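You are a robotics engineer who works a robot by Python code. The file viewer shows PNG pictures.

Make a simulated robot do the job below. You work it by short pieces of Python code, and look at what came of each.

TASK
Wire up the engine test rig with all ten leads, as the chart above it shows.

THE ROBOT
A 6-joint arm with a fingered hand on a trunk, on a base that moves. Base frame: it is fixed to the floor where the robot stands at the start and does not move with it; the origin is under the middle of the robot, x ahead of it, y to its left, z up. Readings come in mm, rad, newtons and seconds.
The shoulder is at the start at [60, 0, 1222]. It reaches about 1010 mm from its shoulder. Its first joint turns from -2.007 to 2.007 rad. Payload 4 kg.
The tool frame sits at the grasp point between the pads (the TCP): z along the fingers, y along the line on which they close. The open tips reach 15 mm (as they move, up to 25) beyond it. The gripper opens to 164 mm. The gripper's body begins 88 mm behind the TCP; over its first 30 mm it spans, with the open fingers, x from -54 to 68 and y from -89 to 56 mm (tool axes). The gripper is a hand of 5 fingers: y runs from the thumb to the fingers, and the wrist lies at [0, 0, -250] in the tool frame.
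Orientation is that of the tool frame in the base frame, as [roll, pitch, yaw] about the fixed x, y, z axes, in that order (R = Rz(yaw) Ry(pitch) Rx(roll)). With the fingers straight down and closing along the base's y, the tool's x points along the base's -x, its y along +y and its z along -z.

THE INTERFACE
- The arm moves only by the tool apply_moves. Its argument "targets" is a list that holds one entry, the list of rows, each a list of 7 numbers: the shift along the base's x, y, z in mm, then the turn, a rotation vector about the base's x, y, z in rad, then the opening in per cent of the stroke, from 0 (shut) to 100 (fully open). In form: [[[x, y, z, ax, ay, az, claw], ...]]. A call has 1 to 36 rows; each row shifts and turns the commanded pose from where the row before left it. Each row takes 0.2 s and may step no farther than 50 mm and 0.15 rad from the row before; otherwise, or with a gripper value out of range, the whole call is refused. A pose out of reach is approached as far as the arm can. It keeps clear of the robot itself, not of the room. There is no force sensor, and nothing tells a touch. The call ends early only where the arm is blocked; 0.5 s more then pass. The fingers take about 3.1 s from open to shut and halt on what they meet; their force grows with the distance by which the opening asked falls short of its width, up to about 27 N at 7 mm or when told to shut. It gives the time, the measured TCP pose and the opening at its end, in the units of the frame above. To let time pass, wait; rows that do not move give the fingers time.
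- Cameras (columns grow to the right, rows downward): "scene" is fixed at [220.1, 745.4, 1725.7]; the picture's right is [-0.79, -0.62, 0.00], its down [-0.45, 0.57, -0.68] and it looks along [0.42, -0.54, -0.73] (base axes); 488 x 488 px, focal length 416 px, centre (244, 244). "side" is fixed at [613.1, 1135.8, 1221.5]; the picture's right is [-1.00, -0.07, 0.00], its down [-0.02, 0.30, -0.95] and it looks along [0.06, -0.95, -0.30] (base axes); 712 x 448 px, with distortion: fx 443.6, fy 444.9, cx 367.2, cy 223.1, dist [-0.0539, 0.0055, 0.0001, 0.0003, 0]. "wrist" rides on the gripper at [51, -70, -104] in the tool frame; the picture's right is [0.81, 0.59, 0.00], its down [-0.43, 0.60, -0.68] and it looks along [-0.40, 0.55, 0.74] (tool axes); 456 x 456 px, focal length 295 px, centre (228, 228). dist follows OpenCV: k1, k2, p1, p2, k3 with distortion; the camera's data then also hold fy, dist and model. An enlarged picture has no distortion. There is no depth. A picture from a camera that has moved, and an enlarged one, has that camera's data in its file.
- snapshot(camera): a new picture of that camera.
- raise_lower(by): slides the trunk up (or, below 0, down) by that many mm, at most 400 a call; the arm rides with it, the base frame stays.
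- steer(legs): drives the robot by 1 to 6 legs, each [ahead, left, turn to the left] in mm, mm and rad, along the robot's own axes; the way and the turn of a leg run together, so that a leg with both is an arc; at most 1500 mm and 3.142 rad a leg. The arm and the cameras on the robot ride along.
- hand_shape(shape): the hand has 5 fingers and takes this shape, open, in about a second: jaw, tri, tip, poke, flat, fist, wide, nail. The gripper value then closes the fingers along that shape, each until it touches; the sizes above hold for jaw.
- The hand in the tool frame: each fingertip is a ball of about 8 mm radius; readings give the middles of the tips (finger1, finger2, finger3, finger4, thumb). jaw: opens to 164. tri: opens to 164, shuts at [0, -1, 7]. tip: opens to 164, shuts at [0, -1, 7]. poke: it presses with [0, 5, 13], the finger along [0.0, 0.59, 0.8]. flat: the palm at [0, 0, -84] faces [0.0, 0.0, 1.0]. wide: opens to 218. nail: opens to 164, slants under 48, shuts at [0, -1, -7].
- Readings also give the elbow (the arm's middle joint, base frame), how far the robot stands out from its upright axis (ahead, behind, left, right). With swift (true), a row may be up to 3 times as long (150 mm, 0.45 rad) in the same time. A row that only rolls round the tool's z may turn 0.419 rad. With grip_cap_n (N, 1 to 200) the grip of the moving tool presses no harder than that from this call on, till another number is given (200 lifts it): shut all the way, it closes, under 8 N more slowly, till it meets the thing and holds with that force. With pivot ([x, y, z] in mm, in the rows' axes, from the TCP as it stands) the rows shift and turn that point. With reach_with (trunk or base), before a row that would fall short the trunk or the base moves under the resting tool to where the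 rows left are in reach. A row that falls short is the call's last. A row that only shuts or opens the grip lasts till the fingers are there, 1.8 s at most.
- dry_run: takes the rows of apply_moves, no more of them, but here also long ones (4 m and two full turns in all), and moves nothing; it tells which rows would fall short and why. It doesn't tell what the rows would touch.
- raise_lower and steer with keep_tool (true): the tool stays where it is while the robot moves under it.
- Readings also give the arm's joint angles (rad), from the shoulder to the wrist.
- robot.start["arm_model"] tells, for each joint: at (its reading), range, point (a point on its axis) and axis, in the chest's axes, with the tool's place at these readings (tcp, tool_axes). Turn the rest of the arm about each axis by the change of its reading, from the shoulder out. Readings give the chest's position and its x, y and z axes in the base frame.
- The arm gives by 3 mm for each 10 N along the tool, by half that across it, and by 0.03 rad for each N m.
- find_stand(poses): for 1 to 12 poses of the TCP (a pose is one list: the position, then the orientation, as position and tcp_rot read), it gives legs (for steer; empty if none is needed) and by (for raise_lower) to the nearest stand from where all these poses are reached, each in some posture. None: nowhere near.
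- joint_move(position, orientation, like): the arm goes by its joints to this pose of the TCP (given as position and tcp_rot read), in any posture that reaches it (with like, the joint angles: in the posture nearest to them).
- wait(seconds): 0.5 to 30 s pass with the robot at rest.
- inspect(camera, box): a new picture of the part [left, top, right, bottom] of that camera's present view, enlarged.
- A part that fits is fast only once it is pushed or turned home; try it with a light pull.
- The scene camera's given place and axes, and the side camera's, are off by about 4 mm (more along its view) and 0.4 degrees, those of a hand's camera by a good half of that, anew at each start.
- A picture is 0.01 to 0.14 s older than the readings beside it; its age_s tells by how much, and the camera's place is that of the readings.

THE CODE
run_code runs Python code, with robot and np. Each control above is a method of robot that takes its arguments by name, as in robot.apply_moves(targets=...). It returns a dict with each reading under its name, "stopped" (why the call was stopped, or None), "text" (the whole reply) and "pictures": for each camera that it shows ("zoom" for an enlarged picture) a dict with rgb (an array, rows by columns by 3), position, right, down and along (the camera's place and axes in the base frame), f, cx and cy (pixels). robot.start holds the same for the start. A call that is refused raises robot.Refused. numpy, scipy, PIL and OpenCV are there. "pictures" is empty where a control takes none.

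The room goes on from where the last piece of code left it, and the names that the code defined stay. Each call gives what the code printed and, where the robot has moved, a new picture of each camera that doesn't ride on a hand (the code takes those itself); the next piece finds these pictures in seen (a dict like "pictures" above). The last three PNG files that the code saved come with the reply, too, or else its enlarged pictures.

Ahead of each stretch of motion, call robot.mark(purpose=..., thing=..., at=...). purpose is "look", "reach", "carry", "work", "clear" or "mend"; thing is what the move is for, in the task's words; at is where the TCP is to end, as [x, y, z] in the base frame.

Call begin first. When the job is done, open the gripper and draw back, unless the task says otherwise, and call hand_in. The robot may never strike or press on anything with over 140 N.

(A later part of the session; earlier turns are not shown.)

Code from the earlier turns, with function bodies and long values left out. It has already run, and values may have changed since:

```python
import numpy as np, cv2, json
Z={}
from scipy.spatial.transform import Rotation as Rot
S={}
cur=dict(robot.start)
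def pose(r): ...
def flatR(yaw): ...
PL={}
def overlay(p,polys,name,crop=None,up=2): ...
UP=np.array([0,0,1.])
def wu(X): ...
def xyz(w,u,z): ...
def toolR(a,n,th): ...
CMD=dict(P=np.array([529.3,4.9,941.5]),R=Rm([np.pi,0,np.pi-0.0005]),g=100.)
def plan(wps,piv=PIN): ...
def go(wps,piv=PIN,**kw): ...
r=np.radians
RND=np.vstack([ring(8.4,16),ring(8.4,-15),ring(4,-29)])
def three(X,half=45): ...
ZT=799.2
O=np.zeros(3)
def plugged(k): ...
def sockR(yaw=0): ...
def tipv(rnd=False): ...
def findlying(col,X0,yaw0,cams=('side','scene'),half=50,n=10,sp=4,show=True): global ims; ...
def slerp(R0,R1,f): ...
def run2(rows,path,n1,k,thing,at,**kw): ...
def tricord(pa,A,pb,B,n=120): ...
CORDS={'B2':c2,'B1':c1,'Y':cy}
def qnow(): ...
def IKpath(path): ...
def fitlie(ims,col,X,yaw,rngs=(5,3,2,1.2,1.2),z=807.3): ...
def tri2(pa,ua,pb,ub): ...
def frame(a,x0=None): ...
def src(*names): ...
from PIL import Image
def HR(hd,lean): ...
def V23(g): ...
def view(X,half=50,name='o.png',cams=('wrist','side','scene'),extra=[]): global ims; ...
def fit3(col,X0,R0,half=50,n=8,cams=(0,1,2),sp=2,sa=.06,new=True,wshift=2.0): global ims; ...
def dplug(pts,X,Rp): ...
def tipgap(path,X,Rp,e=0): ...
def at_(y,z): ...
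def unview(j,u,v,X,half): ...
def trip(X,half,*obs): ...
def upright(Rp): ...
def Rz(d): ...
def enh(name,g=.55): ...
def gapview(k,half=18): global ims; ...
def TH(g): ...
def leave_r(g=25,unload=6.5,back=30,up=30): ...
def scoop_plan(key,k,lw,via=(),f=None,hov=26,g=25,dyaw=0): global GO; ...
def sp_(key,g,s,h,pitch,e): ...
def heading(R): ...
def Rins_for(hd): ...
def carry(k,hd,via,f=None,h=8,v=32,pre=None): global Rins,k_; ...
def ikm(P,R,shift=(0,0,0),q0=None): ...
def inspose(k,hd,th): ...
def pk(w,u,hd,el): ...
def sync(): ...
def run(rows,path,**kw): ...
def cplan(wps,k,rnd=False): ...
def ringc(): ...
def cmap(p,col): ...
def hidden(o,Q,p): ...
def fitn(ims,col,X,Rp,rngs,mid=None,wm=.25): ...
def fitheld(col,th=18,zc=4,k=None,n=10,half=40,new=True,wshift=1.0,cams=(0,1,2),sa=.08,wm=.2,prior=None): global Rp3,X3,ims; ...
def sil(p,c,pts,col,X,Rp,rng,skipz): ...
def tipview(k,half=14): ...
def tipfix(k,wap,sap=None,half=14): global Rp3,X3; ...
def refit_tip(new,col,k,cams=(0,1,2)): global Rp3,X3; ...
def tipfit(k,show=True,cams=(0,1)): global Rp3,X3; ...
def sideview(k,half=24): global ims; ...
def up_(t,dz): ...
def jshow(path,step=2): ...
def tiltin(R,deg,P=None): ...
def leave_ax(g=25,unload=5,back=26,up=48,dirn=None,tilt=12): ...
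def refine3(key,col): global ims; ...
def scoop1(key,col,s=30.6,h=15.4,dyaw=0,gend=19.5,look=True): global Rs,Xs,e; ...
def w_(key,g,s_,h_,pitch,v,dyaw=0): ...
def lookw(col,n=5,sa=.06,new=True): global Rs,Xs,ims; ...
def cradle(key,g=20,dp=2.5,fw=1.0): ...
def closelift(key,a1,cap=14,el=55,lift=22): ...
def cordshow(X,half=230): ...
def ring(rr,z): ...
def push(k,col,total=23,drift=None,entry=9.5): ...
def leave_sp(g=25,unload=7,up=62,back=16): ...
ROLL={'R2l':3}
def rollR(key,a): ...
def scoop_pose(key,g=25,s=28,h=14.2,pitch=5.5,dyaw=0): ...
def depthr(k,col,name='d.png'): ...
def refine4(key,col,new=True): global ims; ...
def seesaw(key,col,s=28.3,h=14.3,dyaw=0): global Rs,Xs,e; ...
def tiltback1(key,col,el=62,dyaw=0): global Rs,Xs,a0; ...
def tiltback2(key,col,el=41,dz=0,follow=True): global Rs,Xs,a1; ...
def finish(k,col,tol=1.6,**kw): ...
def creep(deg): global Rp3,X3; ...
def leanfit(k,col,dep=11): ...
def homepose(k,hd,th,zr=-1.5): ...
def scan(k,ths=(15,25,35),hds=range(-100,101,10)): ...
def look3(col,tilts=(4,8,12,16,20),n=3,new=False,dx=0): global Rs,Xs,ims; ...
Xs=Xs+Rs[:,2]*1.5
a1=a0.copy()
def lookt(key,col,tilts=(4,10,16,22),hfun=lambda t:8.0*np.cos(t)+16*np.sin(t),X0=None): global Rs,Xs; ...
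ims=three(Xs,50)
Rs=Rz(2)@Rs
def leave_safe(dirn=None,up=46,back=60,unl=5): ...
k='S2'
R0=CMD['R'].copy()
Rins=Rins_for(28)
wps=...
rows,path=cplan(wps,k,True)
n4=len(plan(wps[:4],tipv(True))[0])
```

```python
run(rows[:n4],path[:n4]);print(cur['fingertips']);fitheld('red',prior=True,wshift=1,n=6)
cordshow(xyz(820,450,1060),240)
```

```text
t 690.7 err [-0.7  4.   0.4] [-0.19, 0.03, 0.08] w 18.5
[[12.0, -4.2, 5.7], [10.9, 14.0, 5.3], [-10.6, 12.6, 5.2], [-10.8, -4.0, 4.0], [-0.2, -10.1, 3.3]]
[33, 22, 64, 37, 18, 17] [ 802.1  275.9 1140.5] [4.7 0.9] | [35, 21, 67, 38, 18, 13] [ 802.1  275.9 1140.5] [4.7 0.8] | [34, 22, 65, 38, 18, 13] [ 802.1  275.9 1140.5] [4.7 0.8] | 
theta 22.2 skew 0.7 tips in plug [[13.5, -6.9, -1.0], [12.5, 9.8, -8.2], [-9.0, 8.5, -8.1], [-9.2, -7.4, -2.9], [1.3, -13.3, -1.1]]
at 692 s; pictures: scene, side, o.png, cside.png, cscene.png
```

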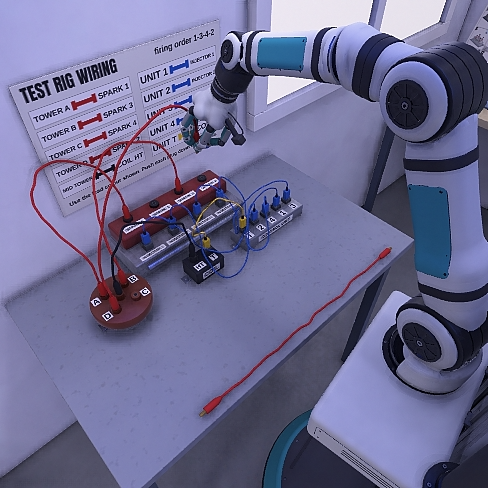

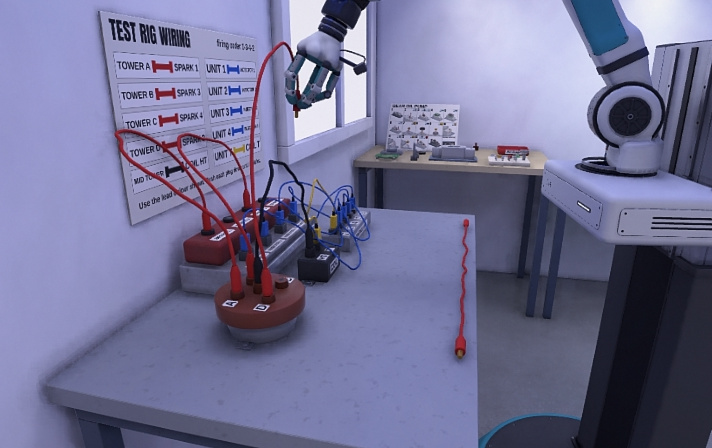

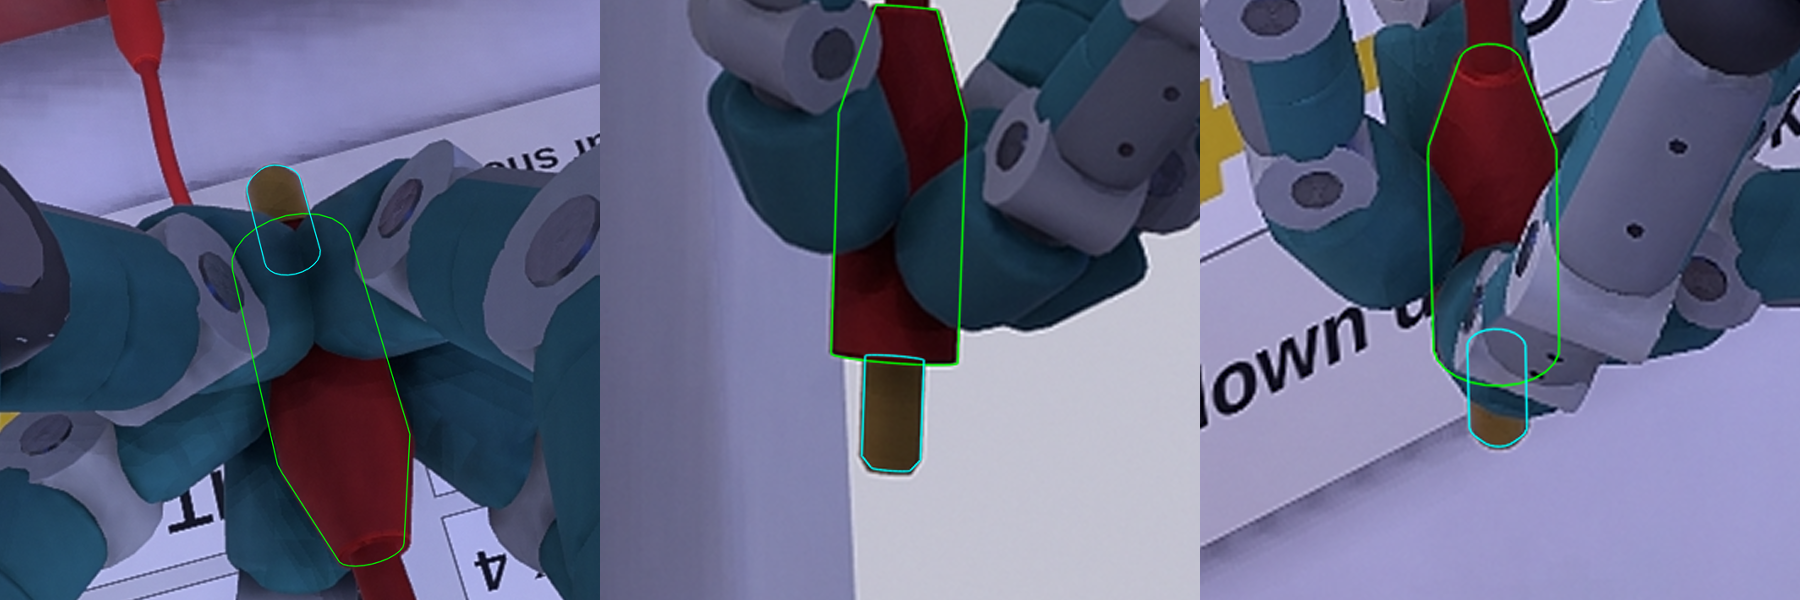

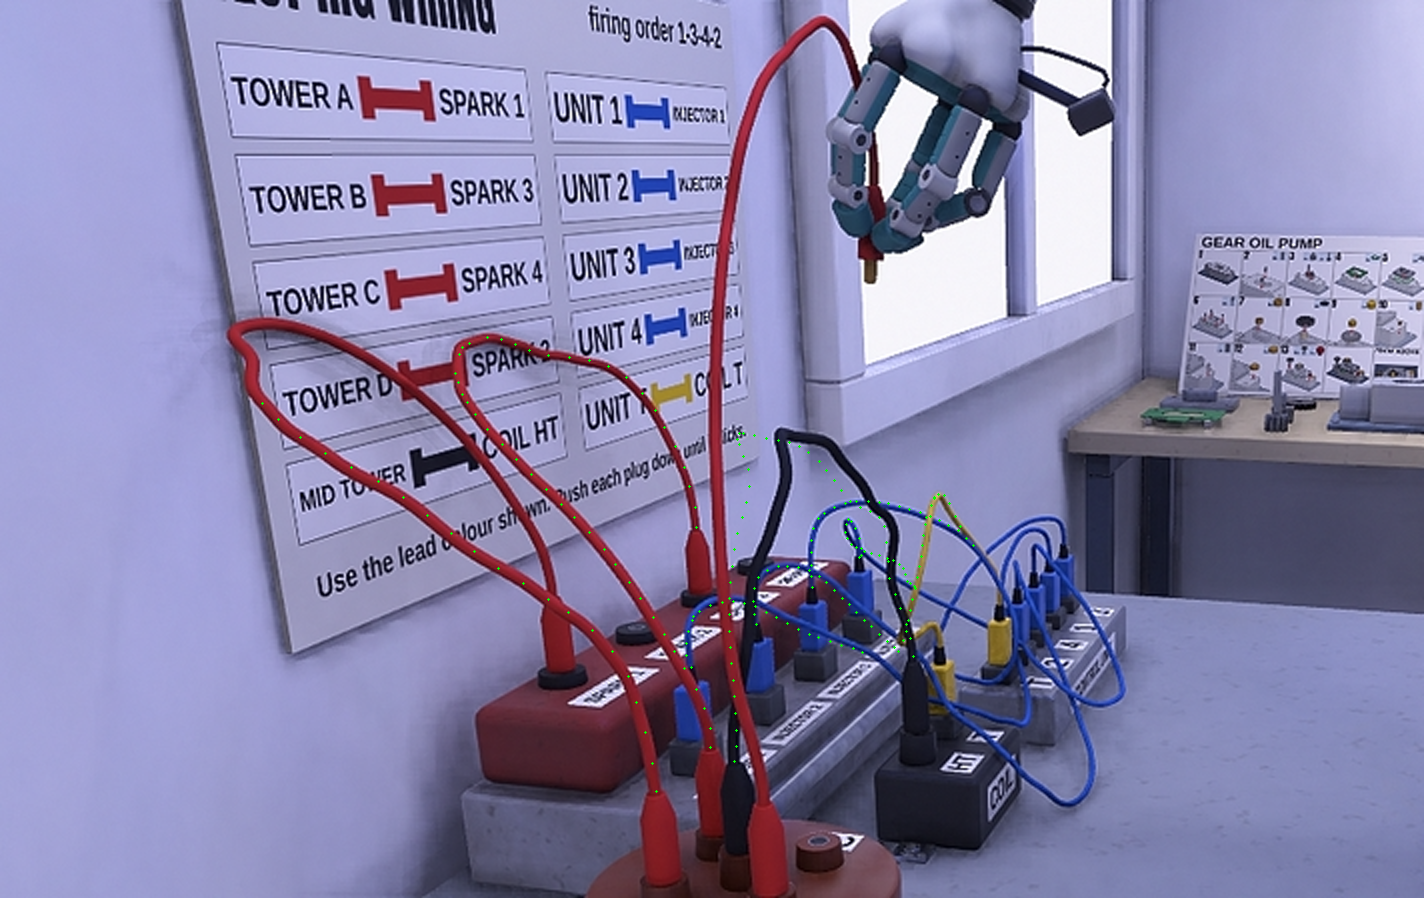

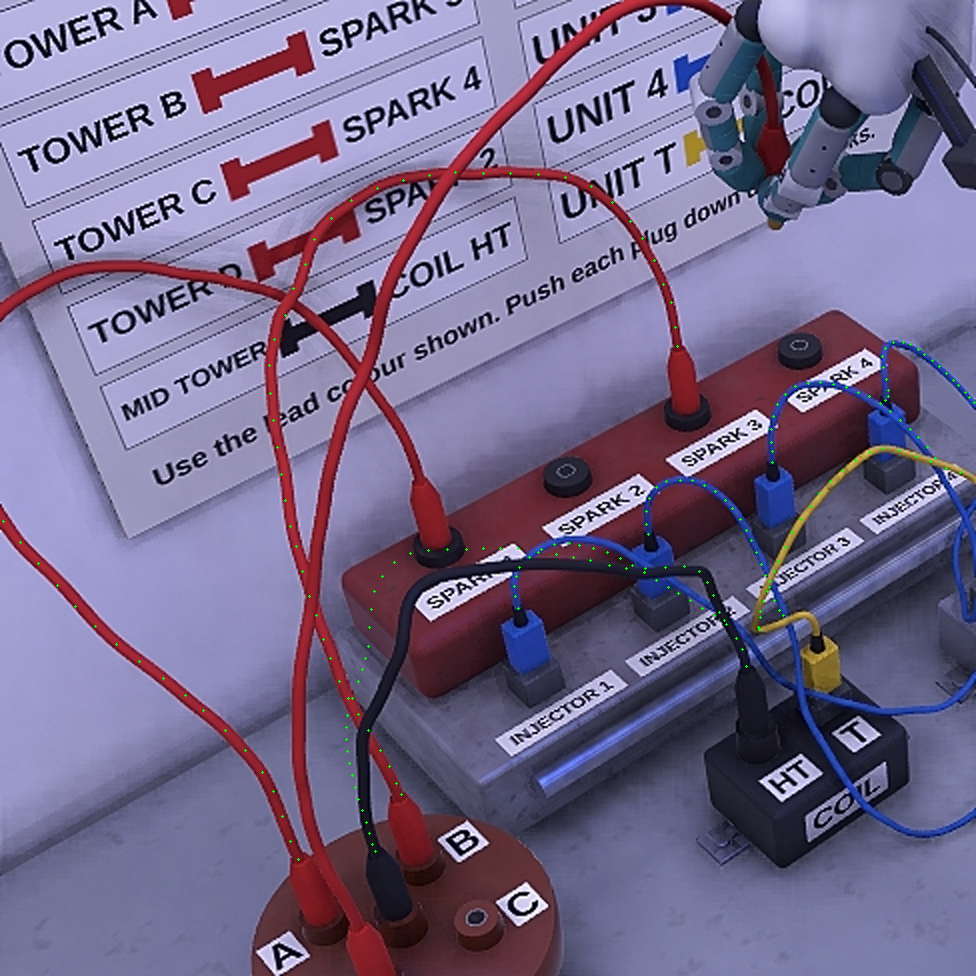

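```python
creep(1.5);Rins=Rins_for(25)
wps=[(xyz(905,320,1050),Rins,None,38),(S[k]+[0,0,50],Rins,None,26),(S[k]+[0,0,12],Rins,None,14)]
rows,path=cplan(wps,k,True);print(ikm(S[k]-[0,0,22]-Rins@tipv(True),Rins))
run(rows,path);print(cur['fingertips']);fitheld('red',k=k,prior=True,wm=.02,n=4);tipfit(k)
```

```text
11 rows; path {} {} | home {}
(np.float64(31.69219079235129), array([  9.,  64.,  47.,  11.,  49., -30.]))
t 694.2 err [0.7 3.4 0.2] [0.07, -0.24, 0.26] w 19.0
[[12.0, -4.2, 5.7], [12.1, 12.8, 4.7], [-10.6, 12.6, 5.2], [-10.8, -4.0, 4.0], [-0.2, -10.1, 3.3]]
wrist [ 0.6 -2.9] 0.22; side [-0.2 -0.1] 0.18; scene [0.1 0.1] 0.21; 
[37, 19, 25, 21, 17, 14] [-0.  -1.1 12.1] [-1.5  0.6] | [33, 19, 26, 21, 16, 15] [-0.1 -1.  12.1] [-1.5  0.7] | [37, 19, 23, 20, 17, 14] [-0.  -1.1 12.1] [-1.5  0.6] | 
theta 22.1 skew 1.6 tips in plug [[14.3, -6.1, -0.5], [14.6, 9.2, -7.8], [-8.1, 9.2, -7.9], [-8.5, -6.6, -2.8], [2.1, -12.5, -0.8]]
tip-socket (w,u,z) [-0.  -1.1 12.1] lean w,u deg [-1.5  0.6] 
pin [19, 21] moved [ 0.1 -0.1 -0.2] tip-socket (w,u,z) [ 0.  -1.2 11.9] lean w,u deg [-1.4  0.5]
at 695 s; pictures: scene, side, o.png, t.png
```

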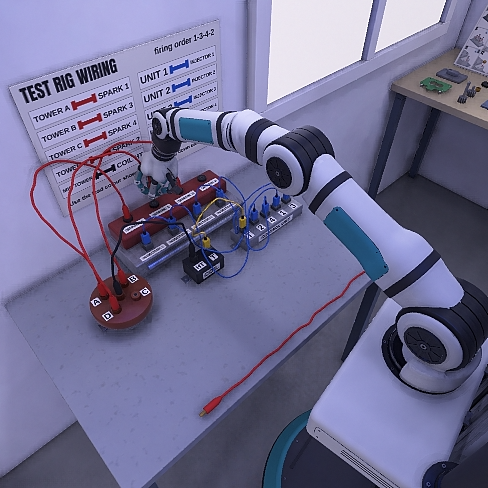

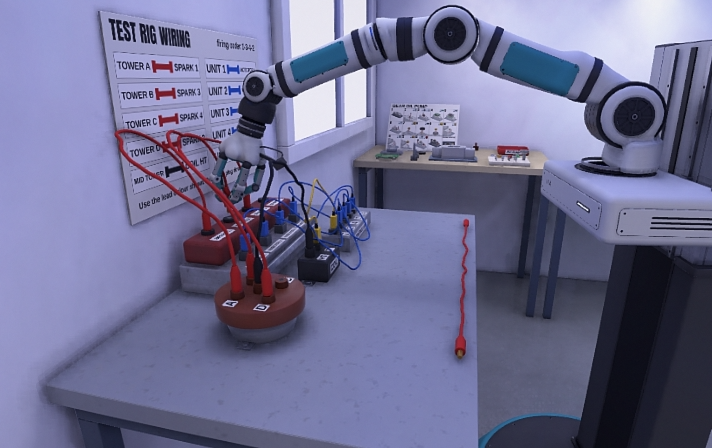

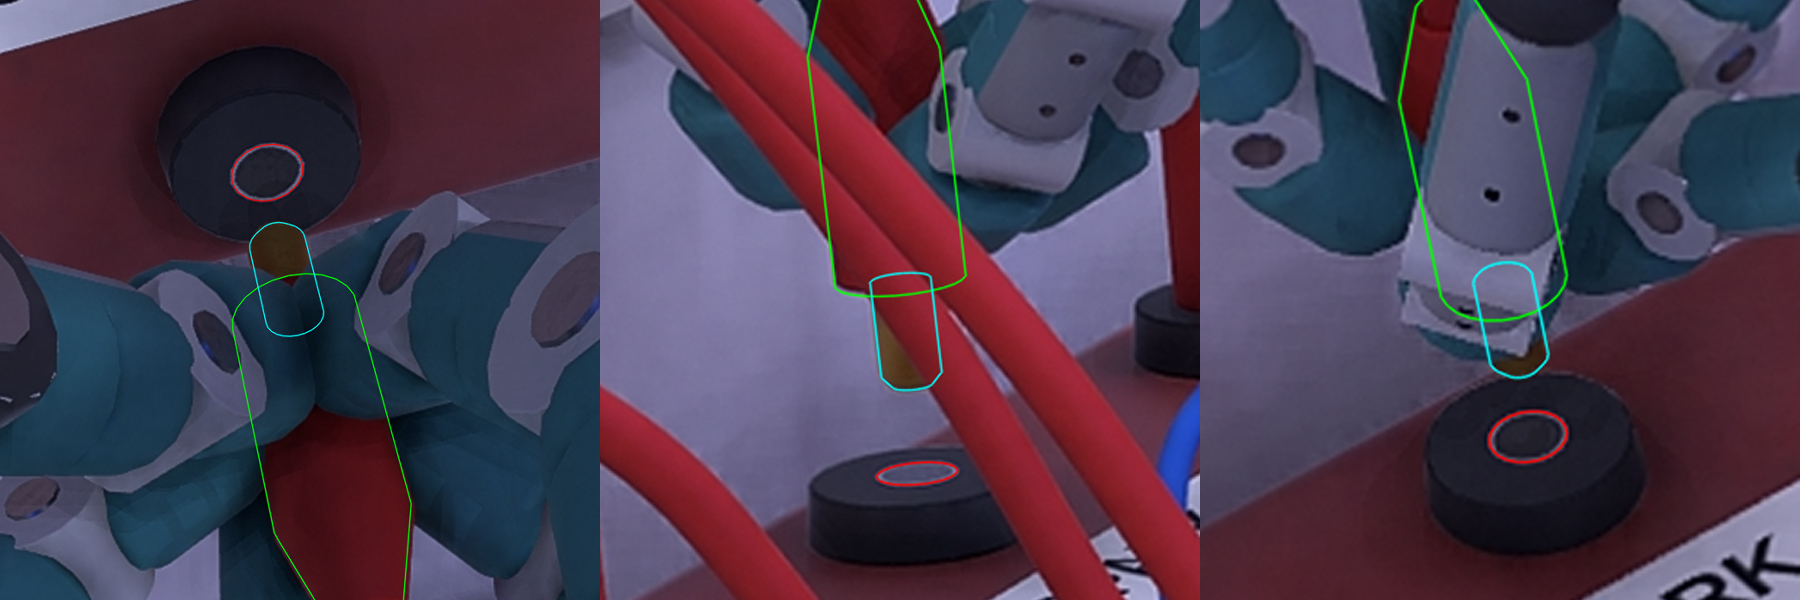

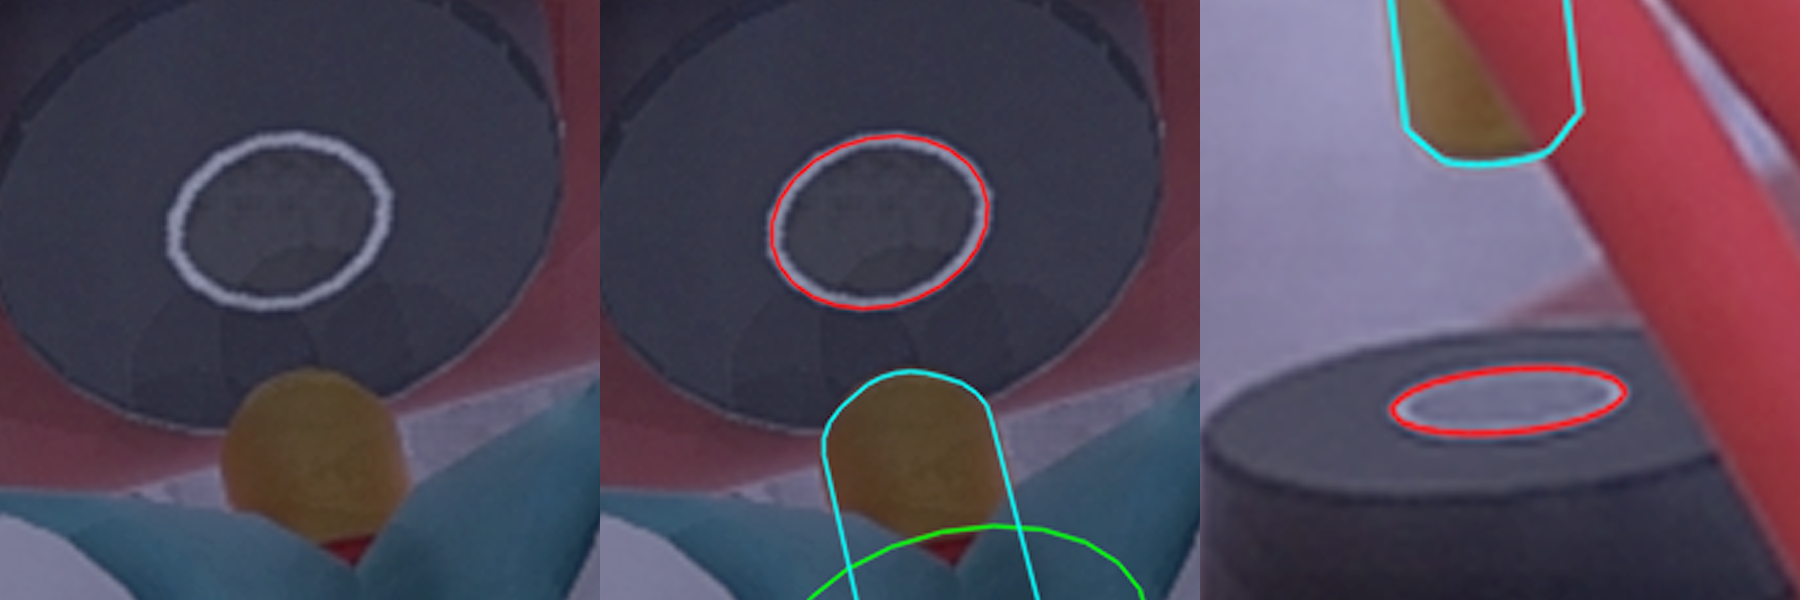

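```python
finish(k,'red')
```

```text
clear {} home {}
t 695.3 err [-0.3  2.  -0.6] [-0.1, -0.04, 0.28] w 19.0
wrist [ 0.5 -1. ] 0.16; side [-0.2 -0.1] 0.18; scene [0.1 0.1] 0.18; 
[51, 17, 37, 28, 18, 0] [-0.2  0.7  4. ] [0.3 0.2] | [48, 17, 37, 29, 17, 0] [-0.2  0.7  4. ] [0.3 0.2] | 
theta 21.5 skew 1.6 tips in plug [[11.2, -7.0, -0.1], [12.7, 8.0, -6.3], [-10.0, 8.0, -6.4], [-10.3, -7.4, -1.0], [0.2, -13.8, 0.4]]
tip-socket (w,u,z) [-0.2  0.7  4. ] lean w,u deg [0.3 0.2] 
pin [20, 36] moved [ 0.2 -0.2 -0.5] tip-socket (w,u,z) [-0.   0.5  3.4] lean w,u deg [ 0.6 -0.1] 
clear {}
t 697.1 err [-0.4  2.8  1.7] [-0.08, -0.56, 0.39] w 19.6
t 698.7 err [-0.9  4.   7.6] [-0.19, -0.59, 0.28] w 19.9
[[11.3, -4.1, 4.3], [10.2, 13.3, 4.6], [-10.6, 12.9, 3.8], [-10.8, -4.1, 3.2], [-0.1, -9.5, 2.6]] -7.6
at 699 s; pictures: scene, side, t.png, o.png
```

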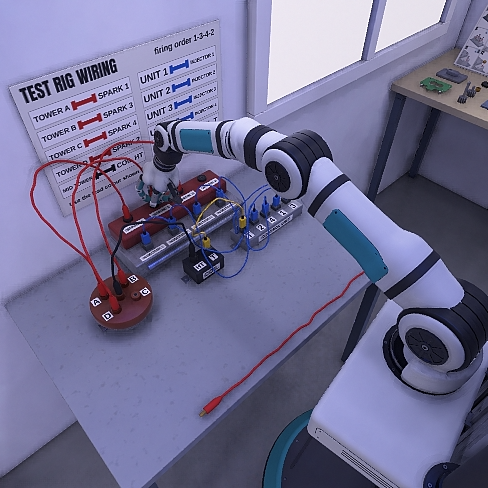

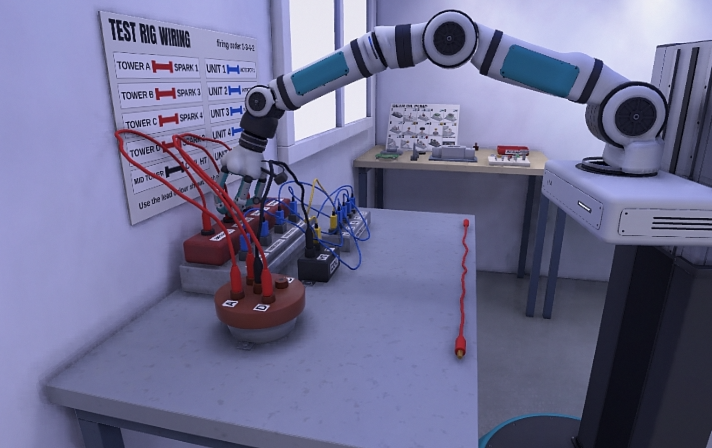

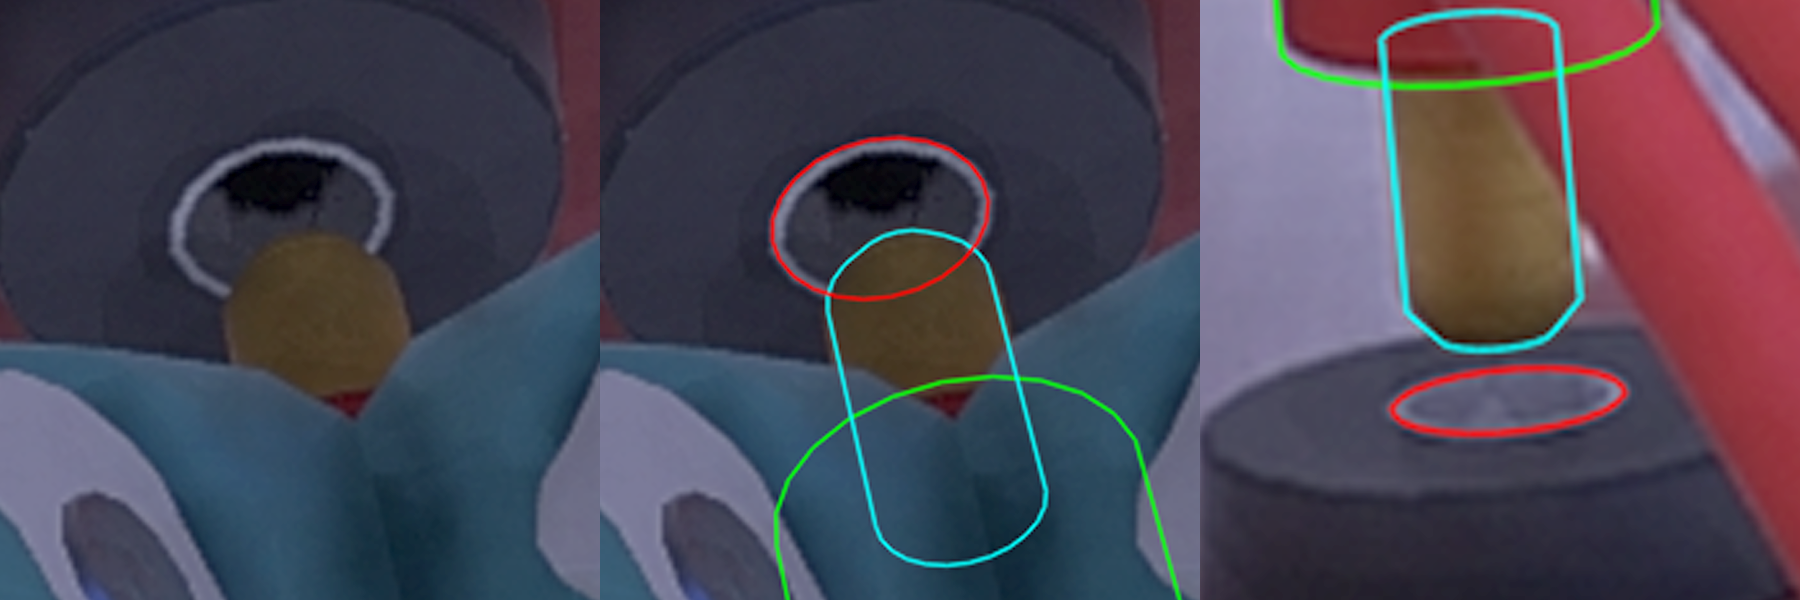

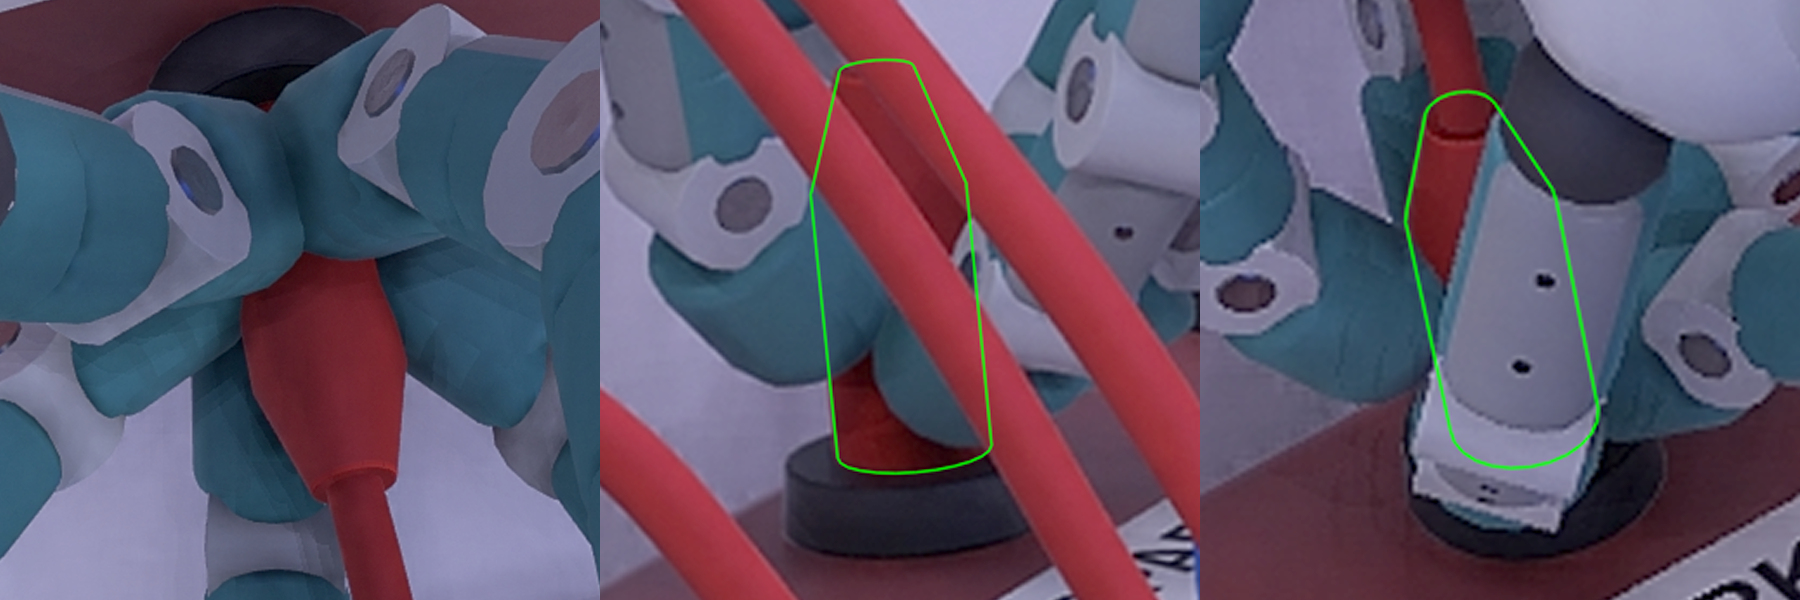

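```python
leanfit(k,'red',14);plugged(k)
o=overlay(ims[1],[(RND@sockR().T+S[k]+[0,0,16],(0,255,0))],None,(S[k]+[0,0,2],15));Image.fromarray(o).save('d.png');enh('d.png',.6)
X,yaw=findlying('red',PL['R4l'][0],PL['R4l'][1],n=6,sp=2);X,yaw=fitlie(ims,'red',X,yaw);print(wu(X)-wu(PL['R4l'][0]),np.degrees(yaw)+9);PL['R4l']=(X,yaw)
CORDS['K']=np.vstack([CORDS['K'],CORDS['K']+xyz(-15,0,0)])
lw=leave_safe(up=62,back=40)
path=scoop_plan('R4l','S2',lw,via=[xyz(800,290,1085),xyz(620,370,1060),xyz(470,520,940)],f=[.1,.45,.88],hov=22);jshow(path)
a_=flatR(yaw)[:,2]
for el in(84,62,48,41,36):
    R_=toolR(a_,-UP,r(el));Q=X-a_*14;Q[2]=ZT+13.5;P_=Q-R_@V23(20);print(el,ikm(P_,R_))
```

```text
[48, 32, 16] top leans (w,u) deg [-2.6  2.2] depth 14.5
inliers 189 fit n [84, 135] mad 0.15 X(wu) [417.6 575.9 806.8] axis [0.007, 1.0, -0.027]
[-0.1  0.1  0.6] 89.91410209267158
32 {'pS2/f2.7': (0.8, 2.5), 'pS2/f3.7': (3.5, 2.5)} {} | pick {} {} every row is in reach
max step 11.0 at 19 J5 [48.0, 48.0, 50.0, 49.0, 49.0, 46.0, 46.0, 44.0, 42.0, 42.0, 41.0, 38.0, 35.0, 31.0, 24.0, 18.0] J4 [10.0, 10.0, 10.0, 10.0, 11.0, 11.0, 10.0, 7.0, 3.0, 0.0, -2.0, -2.0, -0.0, 4.0, 8.0, 13.0] J6 end 119.0 J3 max 133.0
84 (np.float64(16.31461470180443), array([-34.,  32., 131.,  19.,  14., 115.]))
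62 (np.float64(7.766865144708287), array([ -22.,   32.,  139.,  -75.,  -25., -163.]))
48 (np.float64(6.1778275246883), array([-13.,  38., 141., 111.,  42.,   2.]))
41 (np.float64(6.68226098804053), array([ -8.,  42., 140., 109.,  50.,  -3.]))
36 (np.float64(7.561603573618549), array([ -5.,  45., 139., 108.,  55.,  -6.]))
at 699 s; pictures: scene, side, d.png, o.png
```

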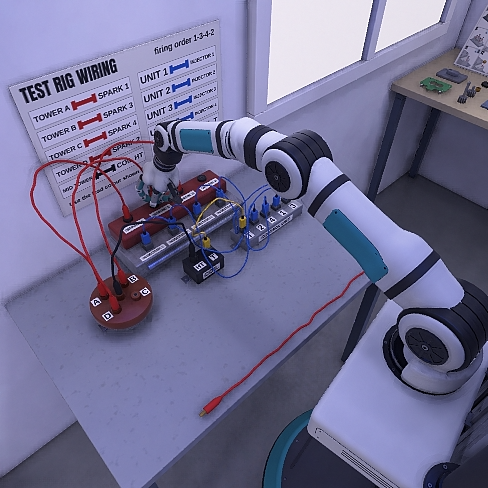

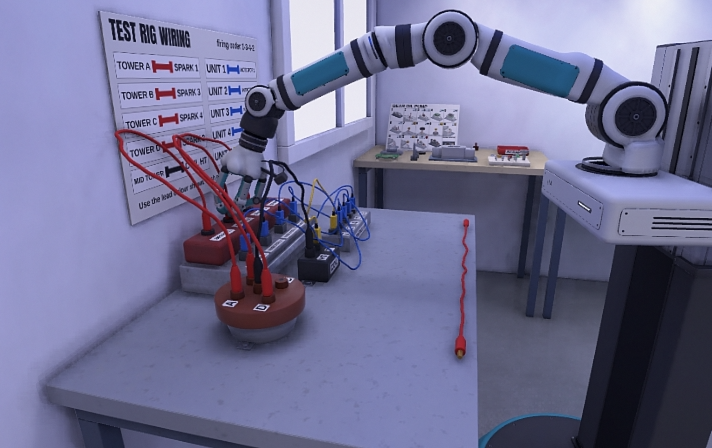

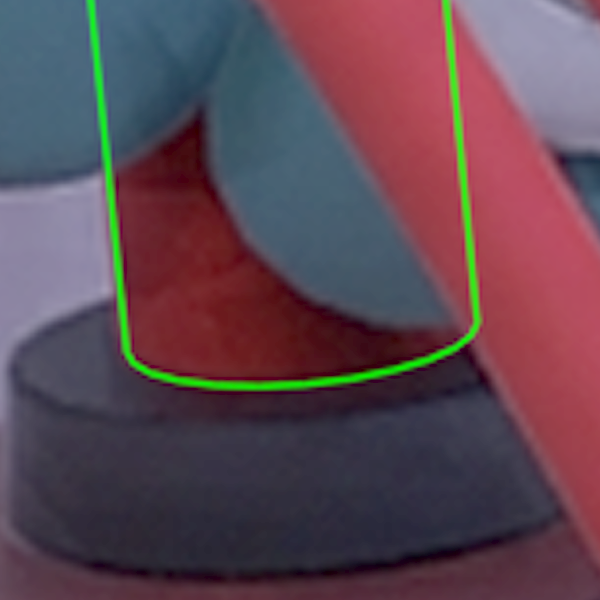

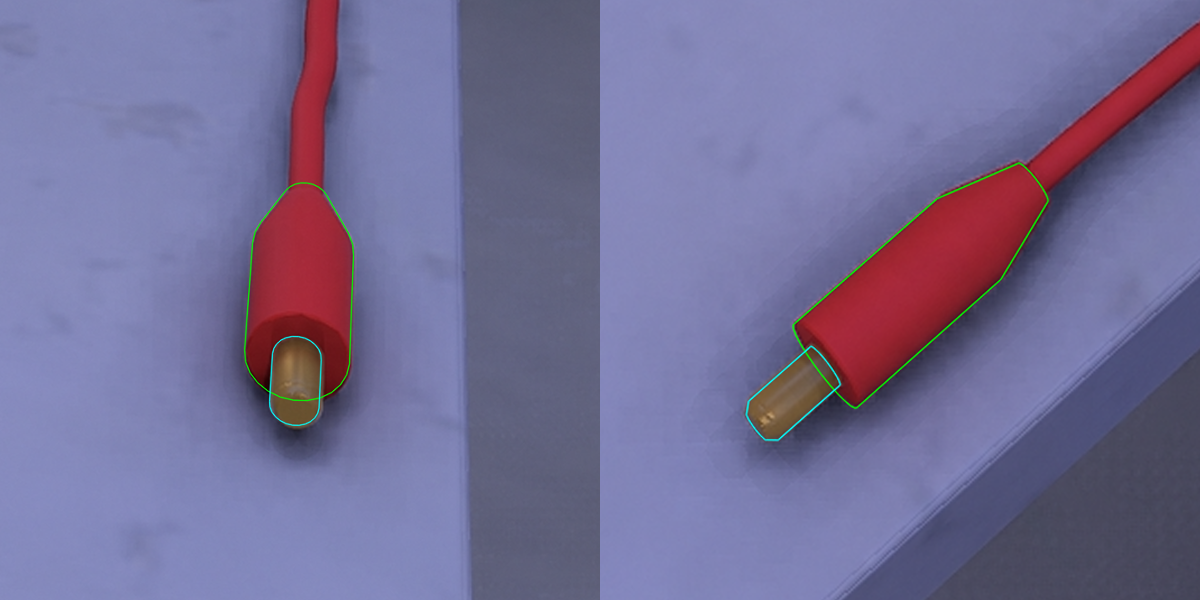

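```python
ROLL['R4l']=3
path=scoop_plan('R4l','S2',lw,via=[xyz(800,290,1085),xyz(620,370,1060),xyz(470,520,940)],f=[.1,.45,.88],hov=22)
Pp,Rt=scoop_pose('R4l');seq=[path[i] for i in(8,12,16,20,24,28,len(path)-1)]+[(Pp,Rt,25)]
for el in(78,74,68,62,55,48,41,36):
    R_=rollR('R4l',a_)@toolR(a_,-UP,r(el));Q=X-a_*14;Q[2]=ZT+13.5;seq.append((Q-R_@V23(20),R_,20))
P_,R_=CMD['P'],CMD['R'];rr=[]
for P1,R1,g in seq: rr.append([float(x) for x in list(P1-P_)+list(Rot.from_matrix(R1@R_.T).as_rotvec())+[g]]);P_,R_=P1,R1
print(robot.dry_run(targets=[rr])['text'][:300]);print(np.degrees(IKpath(seq)).round(0)[-9:])
```

```text
32 {'pS2/f2.7': (0.8, 2.5), 'pS2/f3.7': (3.5, 2.5)} {} | pick {} {} every row is in reach
every row is in reach
fingertips at the last pose, as now bent (base frame): [[514.0, 502.0, 834.0], [511.0, 492.0, 820.0], [491.0, 495.0, 821.0], [493.0, 505.0, 835.0], [503.0, 505.0, 840.0]]
[[-33.  33. 129.  21.  17. 112.]
 [-30.  32. 132.  46.  16.  84.]
 [-28.  32. 134.  64.  16.  65.]
 [-24.  32. 136.  84.  20.  42.]
 [-21.  33. 138.  96.  26.  27.]
 [-16.  35. 139. 103.  33.  15.]
 [-12.  38. 139. 105.  41.   8.]
 [ -8.  42. 139. 105.  49.   2.]
 [ -5.  46. 138. 104.  55.  -1.]]
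at 699 s; pictures: scene, side
```

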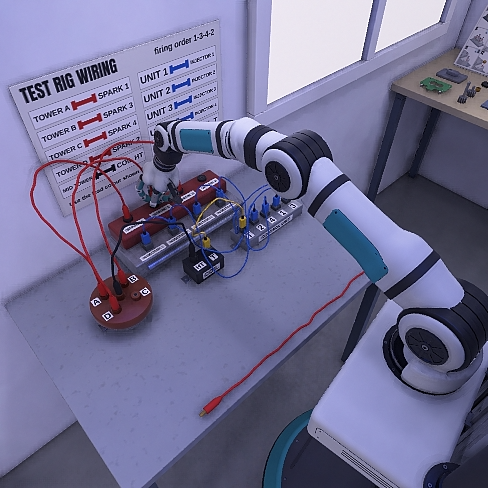

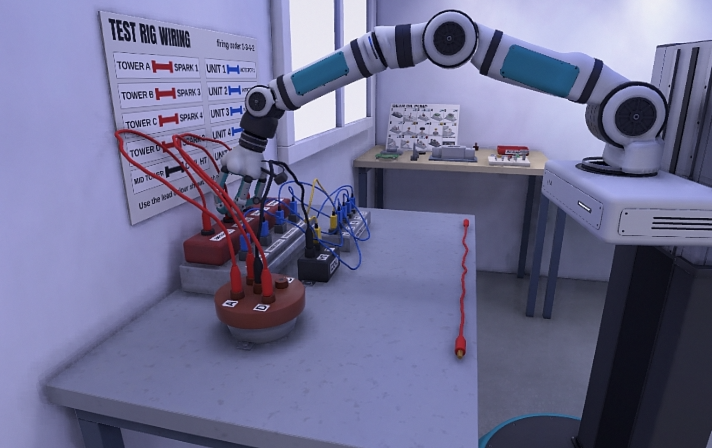

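```python
hv=CMD['R'][:,1]*[1,1,0];hv/=np.linalg.norm(hv)
lw=leave_safe(up=62,back=40);lw[2]=(lw[2][0]+hv*1.0,None,20,5);lw[1]=(None,None,20,5);lw[3]=(lw[3][0]+hv*3+[0,0,4],None,22,13);lw[4]=(lw[4][0]+hv*5,None,25,15)
path=scoop_plan('R4l','S2',lw,via=[xyz(800,290,1085),xyz(620,370,1060),xyz(470,520,940)],f=[.1,.45,.88],hov=22)
run2(*GO);depthr('S2','red');refine4('R4l','red')
```

```text
32 {'pS2/f2.7': (3.3, 0.5)} {} | pick {} {} every row is in reach
t 701.9 err [-1.5  3.1  1.6] [-0.21, -0.54, 0.27] w 42.0
t 706.9 err [ 1.1  3.1 -0. ] [-0.21, 0.3, -0.12] w 42.0
S2 [70, 0, 116, 0] tip-socket (w,u,z) [ -0.3   0.3 -14.7] lean w,u deg [-1.3  1. ] 
110 moved [-0.2  2.2  0. ] -0.4
at 707 s; pictures: scene, side, d.png, o.png
```

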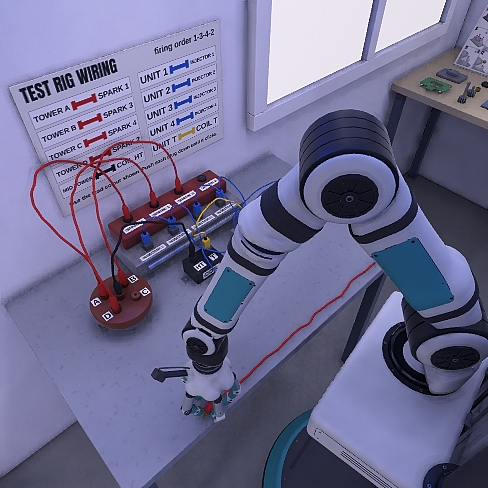

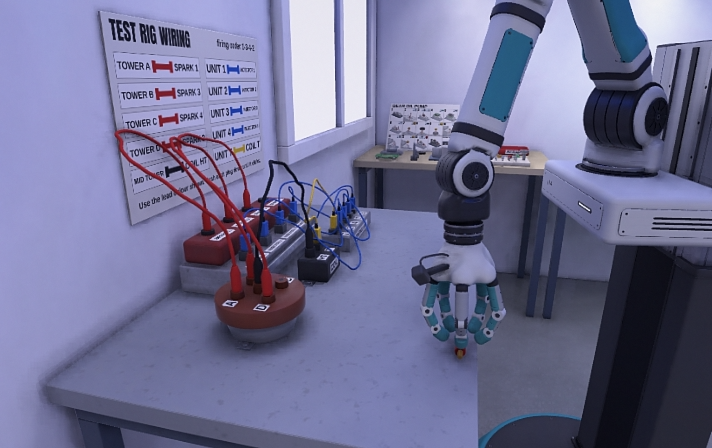

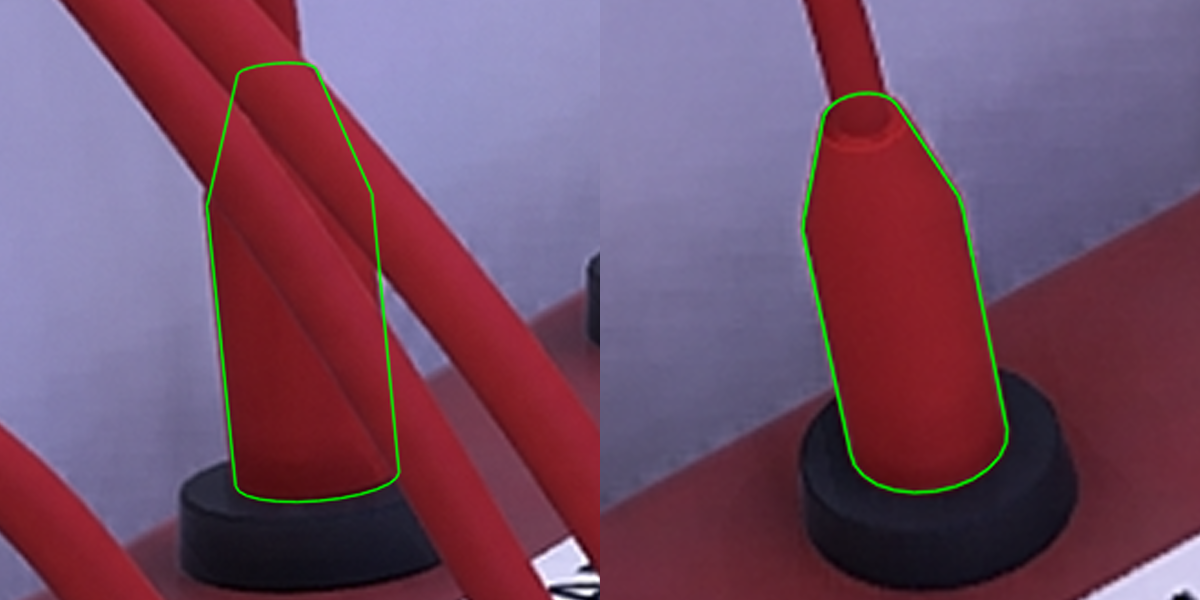

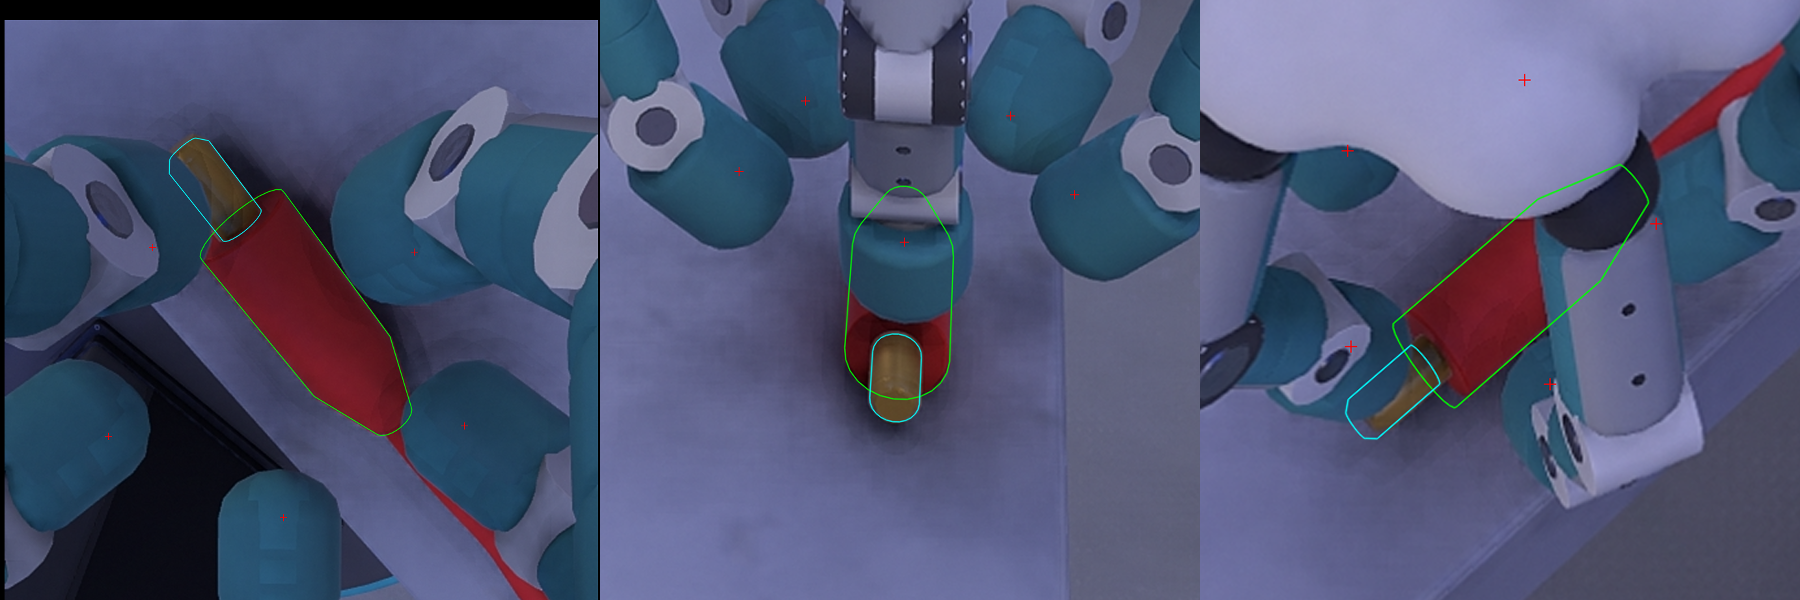

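```python
e=(pose(cur)[0]-CMD['P'])*[.8,.8,.5]
go([w_('R4l',25,26.8,22.3,5.5,10),w_('R4l',25,28.3,14.0,5.5,2.1)],O,grip_cap_n=8)
ims=three(PL['R4l'][0]+[0,0,4],50);lookt('R4l','red',tilts=(10,16))
```

```text
t 708.6 err [0.2 3.9 1.3] [-0.15, 0.29, 0.35] w 40.7
[(130, np.float64(15.7)), (130, np.float64(15.7)), (130, np.float64(15.7)), (130, np.float64(15.7)), (130, np.float64(15.7)), (130, np.float64(15.7))]
theta 69.1 skew 1.8 tips in plug [[24.6, -2.7, 7.1], [15.6, 8.2, -21.0], [-18.3, 6.7, -22.0], [-28.7, -6.1, 5.9], [-2.2, -9.4, 25.9]]
at 709 s; pictures: scene, side, o.png
```

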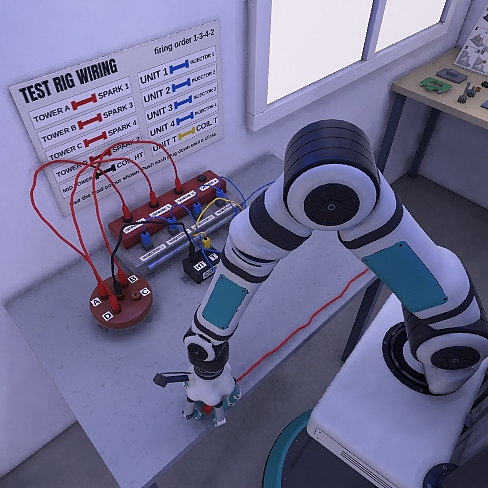

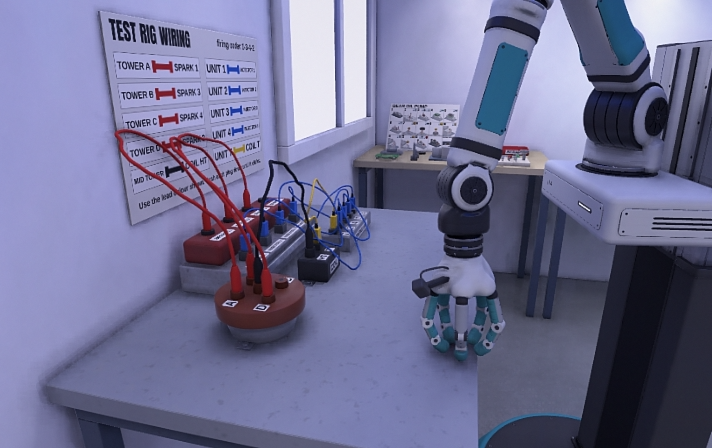

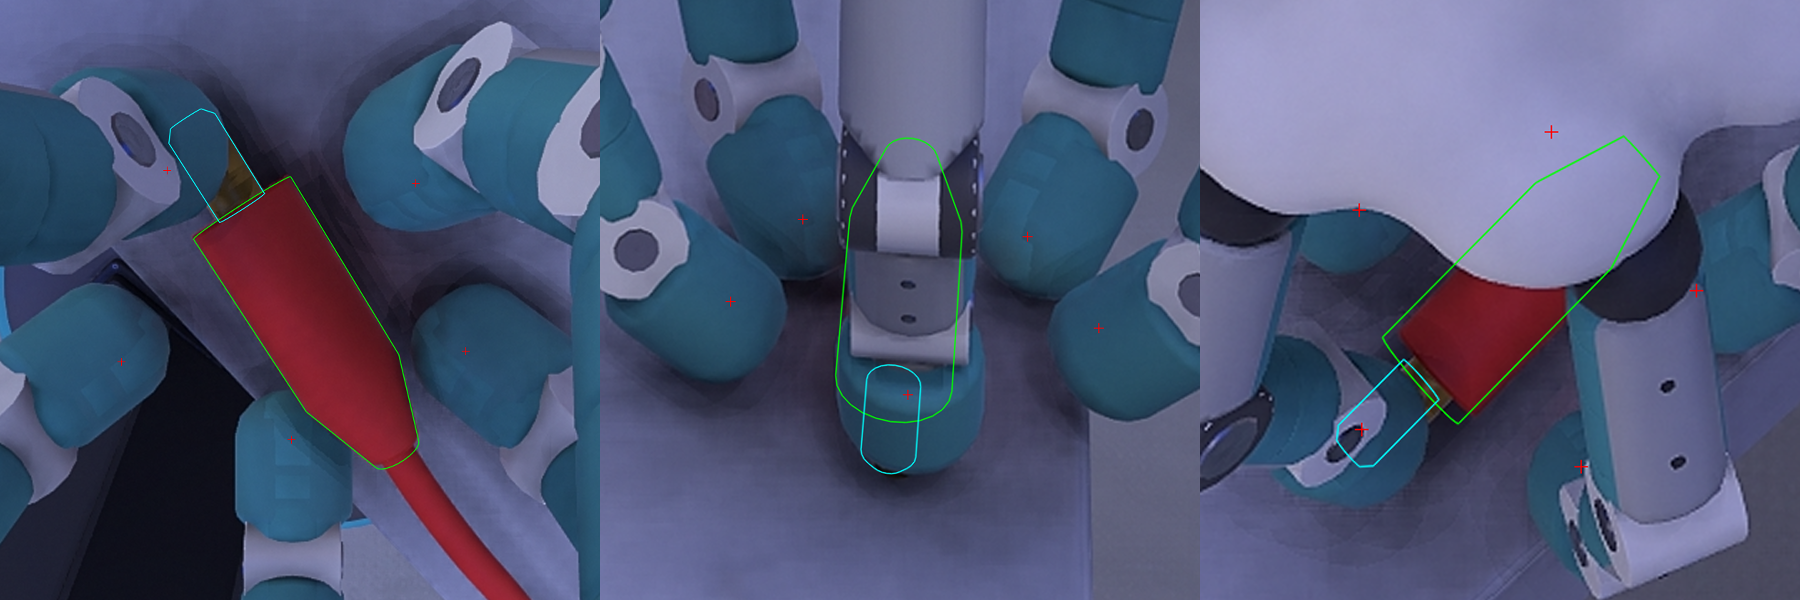

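```python
key='R4l';go(cradle(key,fw=.7),O,grip_cap_n=8);print(cur['fingertips']);ims=three(Xs,50);lookt(key,'red',tilts=(22,28),hfun=lambda t:max(8.0*np.cos(t)+16*np.sin(t),3.3*np.cos(t)+29.5*np.sin(t)));Image.open('o.png').save('a.png')
t=np.array(cur['fingertips'])
if abs(t[1,0]-t[2,0])<26 and -np.degrees(np.arcsin(Rs[2,2]))>18:
    a0=flatR(PL[key][1]+r(-1))[:,2];Q=CMD['P']+CMD['R']@V23(20);Rr=rollR(key,a0)
    go([(Q+[0,0,dz]+a0*s,Rr@toolR(a0,-UP,r(el)),20,5) for el,dz,s in((79.5,.8,.5),(77,1.7,1),(74,2.5,1.5),(70.5,2.5,.6),(66.5,2.5,-.4),(62,2.5,-1.5))],V23(20),grip_cap_n=1);print(cur['fingertips'])
    Rs=flatR(PL[key][1]+r(-3));Xs=CMD['P']+CMD['R']@V23(20)+a0*12+[0,0,6.5];lookw('red',n=8,sa=.12)
```

```text
t 710.3 err [0.7 2.7 0.1] [-0.35, 0.33, 0.13] w 34.1
[[14.8, -5.3, 2.0], [9.6, 14.0, 2.3], [-10.3, 13.6, 1.9], [-15.0, -5.3, 2.8], [0.4, -18.6, 3.2]]
[(99, np.float64(36.4)), (99, np.float64(36.4)), (99, np.float64(36.4)), (99, np.float64(36.4)), (99, np.float64(36.4)), (99, np.float64(36.4))]
theta 46.0 skew 0.9 tips in plug [[15.4, -3.5, 12.7], [9.6, 9.8, -1.1], [-10.2, 8.0, -1.4], [-14.4, -4.7, 12.8], [1.4, -12.7, 22.9]]
t 712.2 err [0.2 2.  0.1] [-0.32, -0.14, 0.21] w 31.9
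[[21.7, -6.7, 5.2], [14.1, 19.8, 6.7], [-13.1, 18.6, 6.7], [-22.0, -6.7, 5.6], [-0.2, -22.8, 6.9]]
[0, 7, 116, 3] hand offset [1.4 2.1 0. ] tilt 9.0 h 21.2 theta 53.5 skew 3.8 tips in plug [[20.0, -4.8, 11.5], [13.7, 12.2, -9.3], [-13.5, 11.5, -10.2], [-23.7, -4.5, 8.9], [-2.8, -13.0, 24.0]] tips h [23.4, 10.1, 12.0, 25.1, 30.4]
at 712 s; pictures: scene, side, a.png, o.png
```

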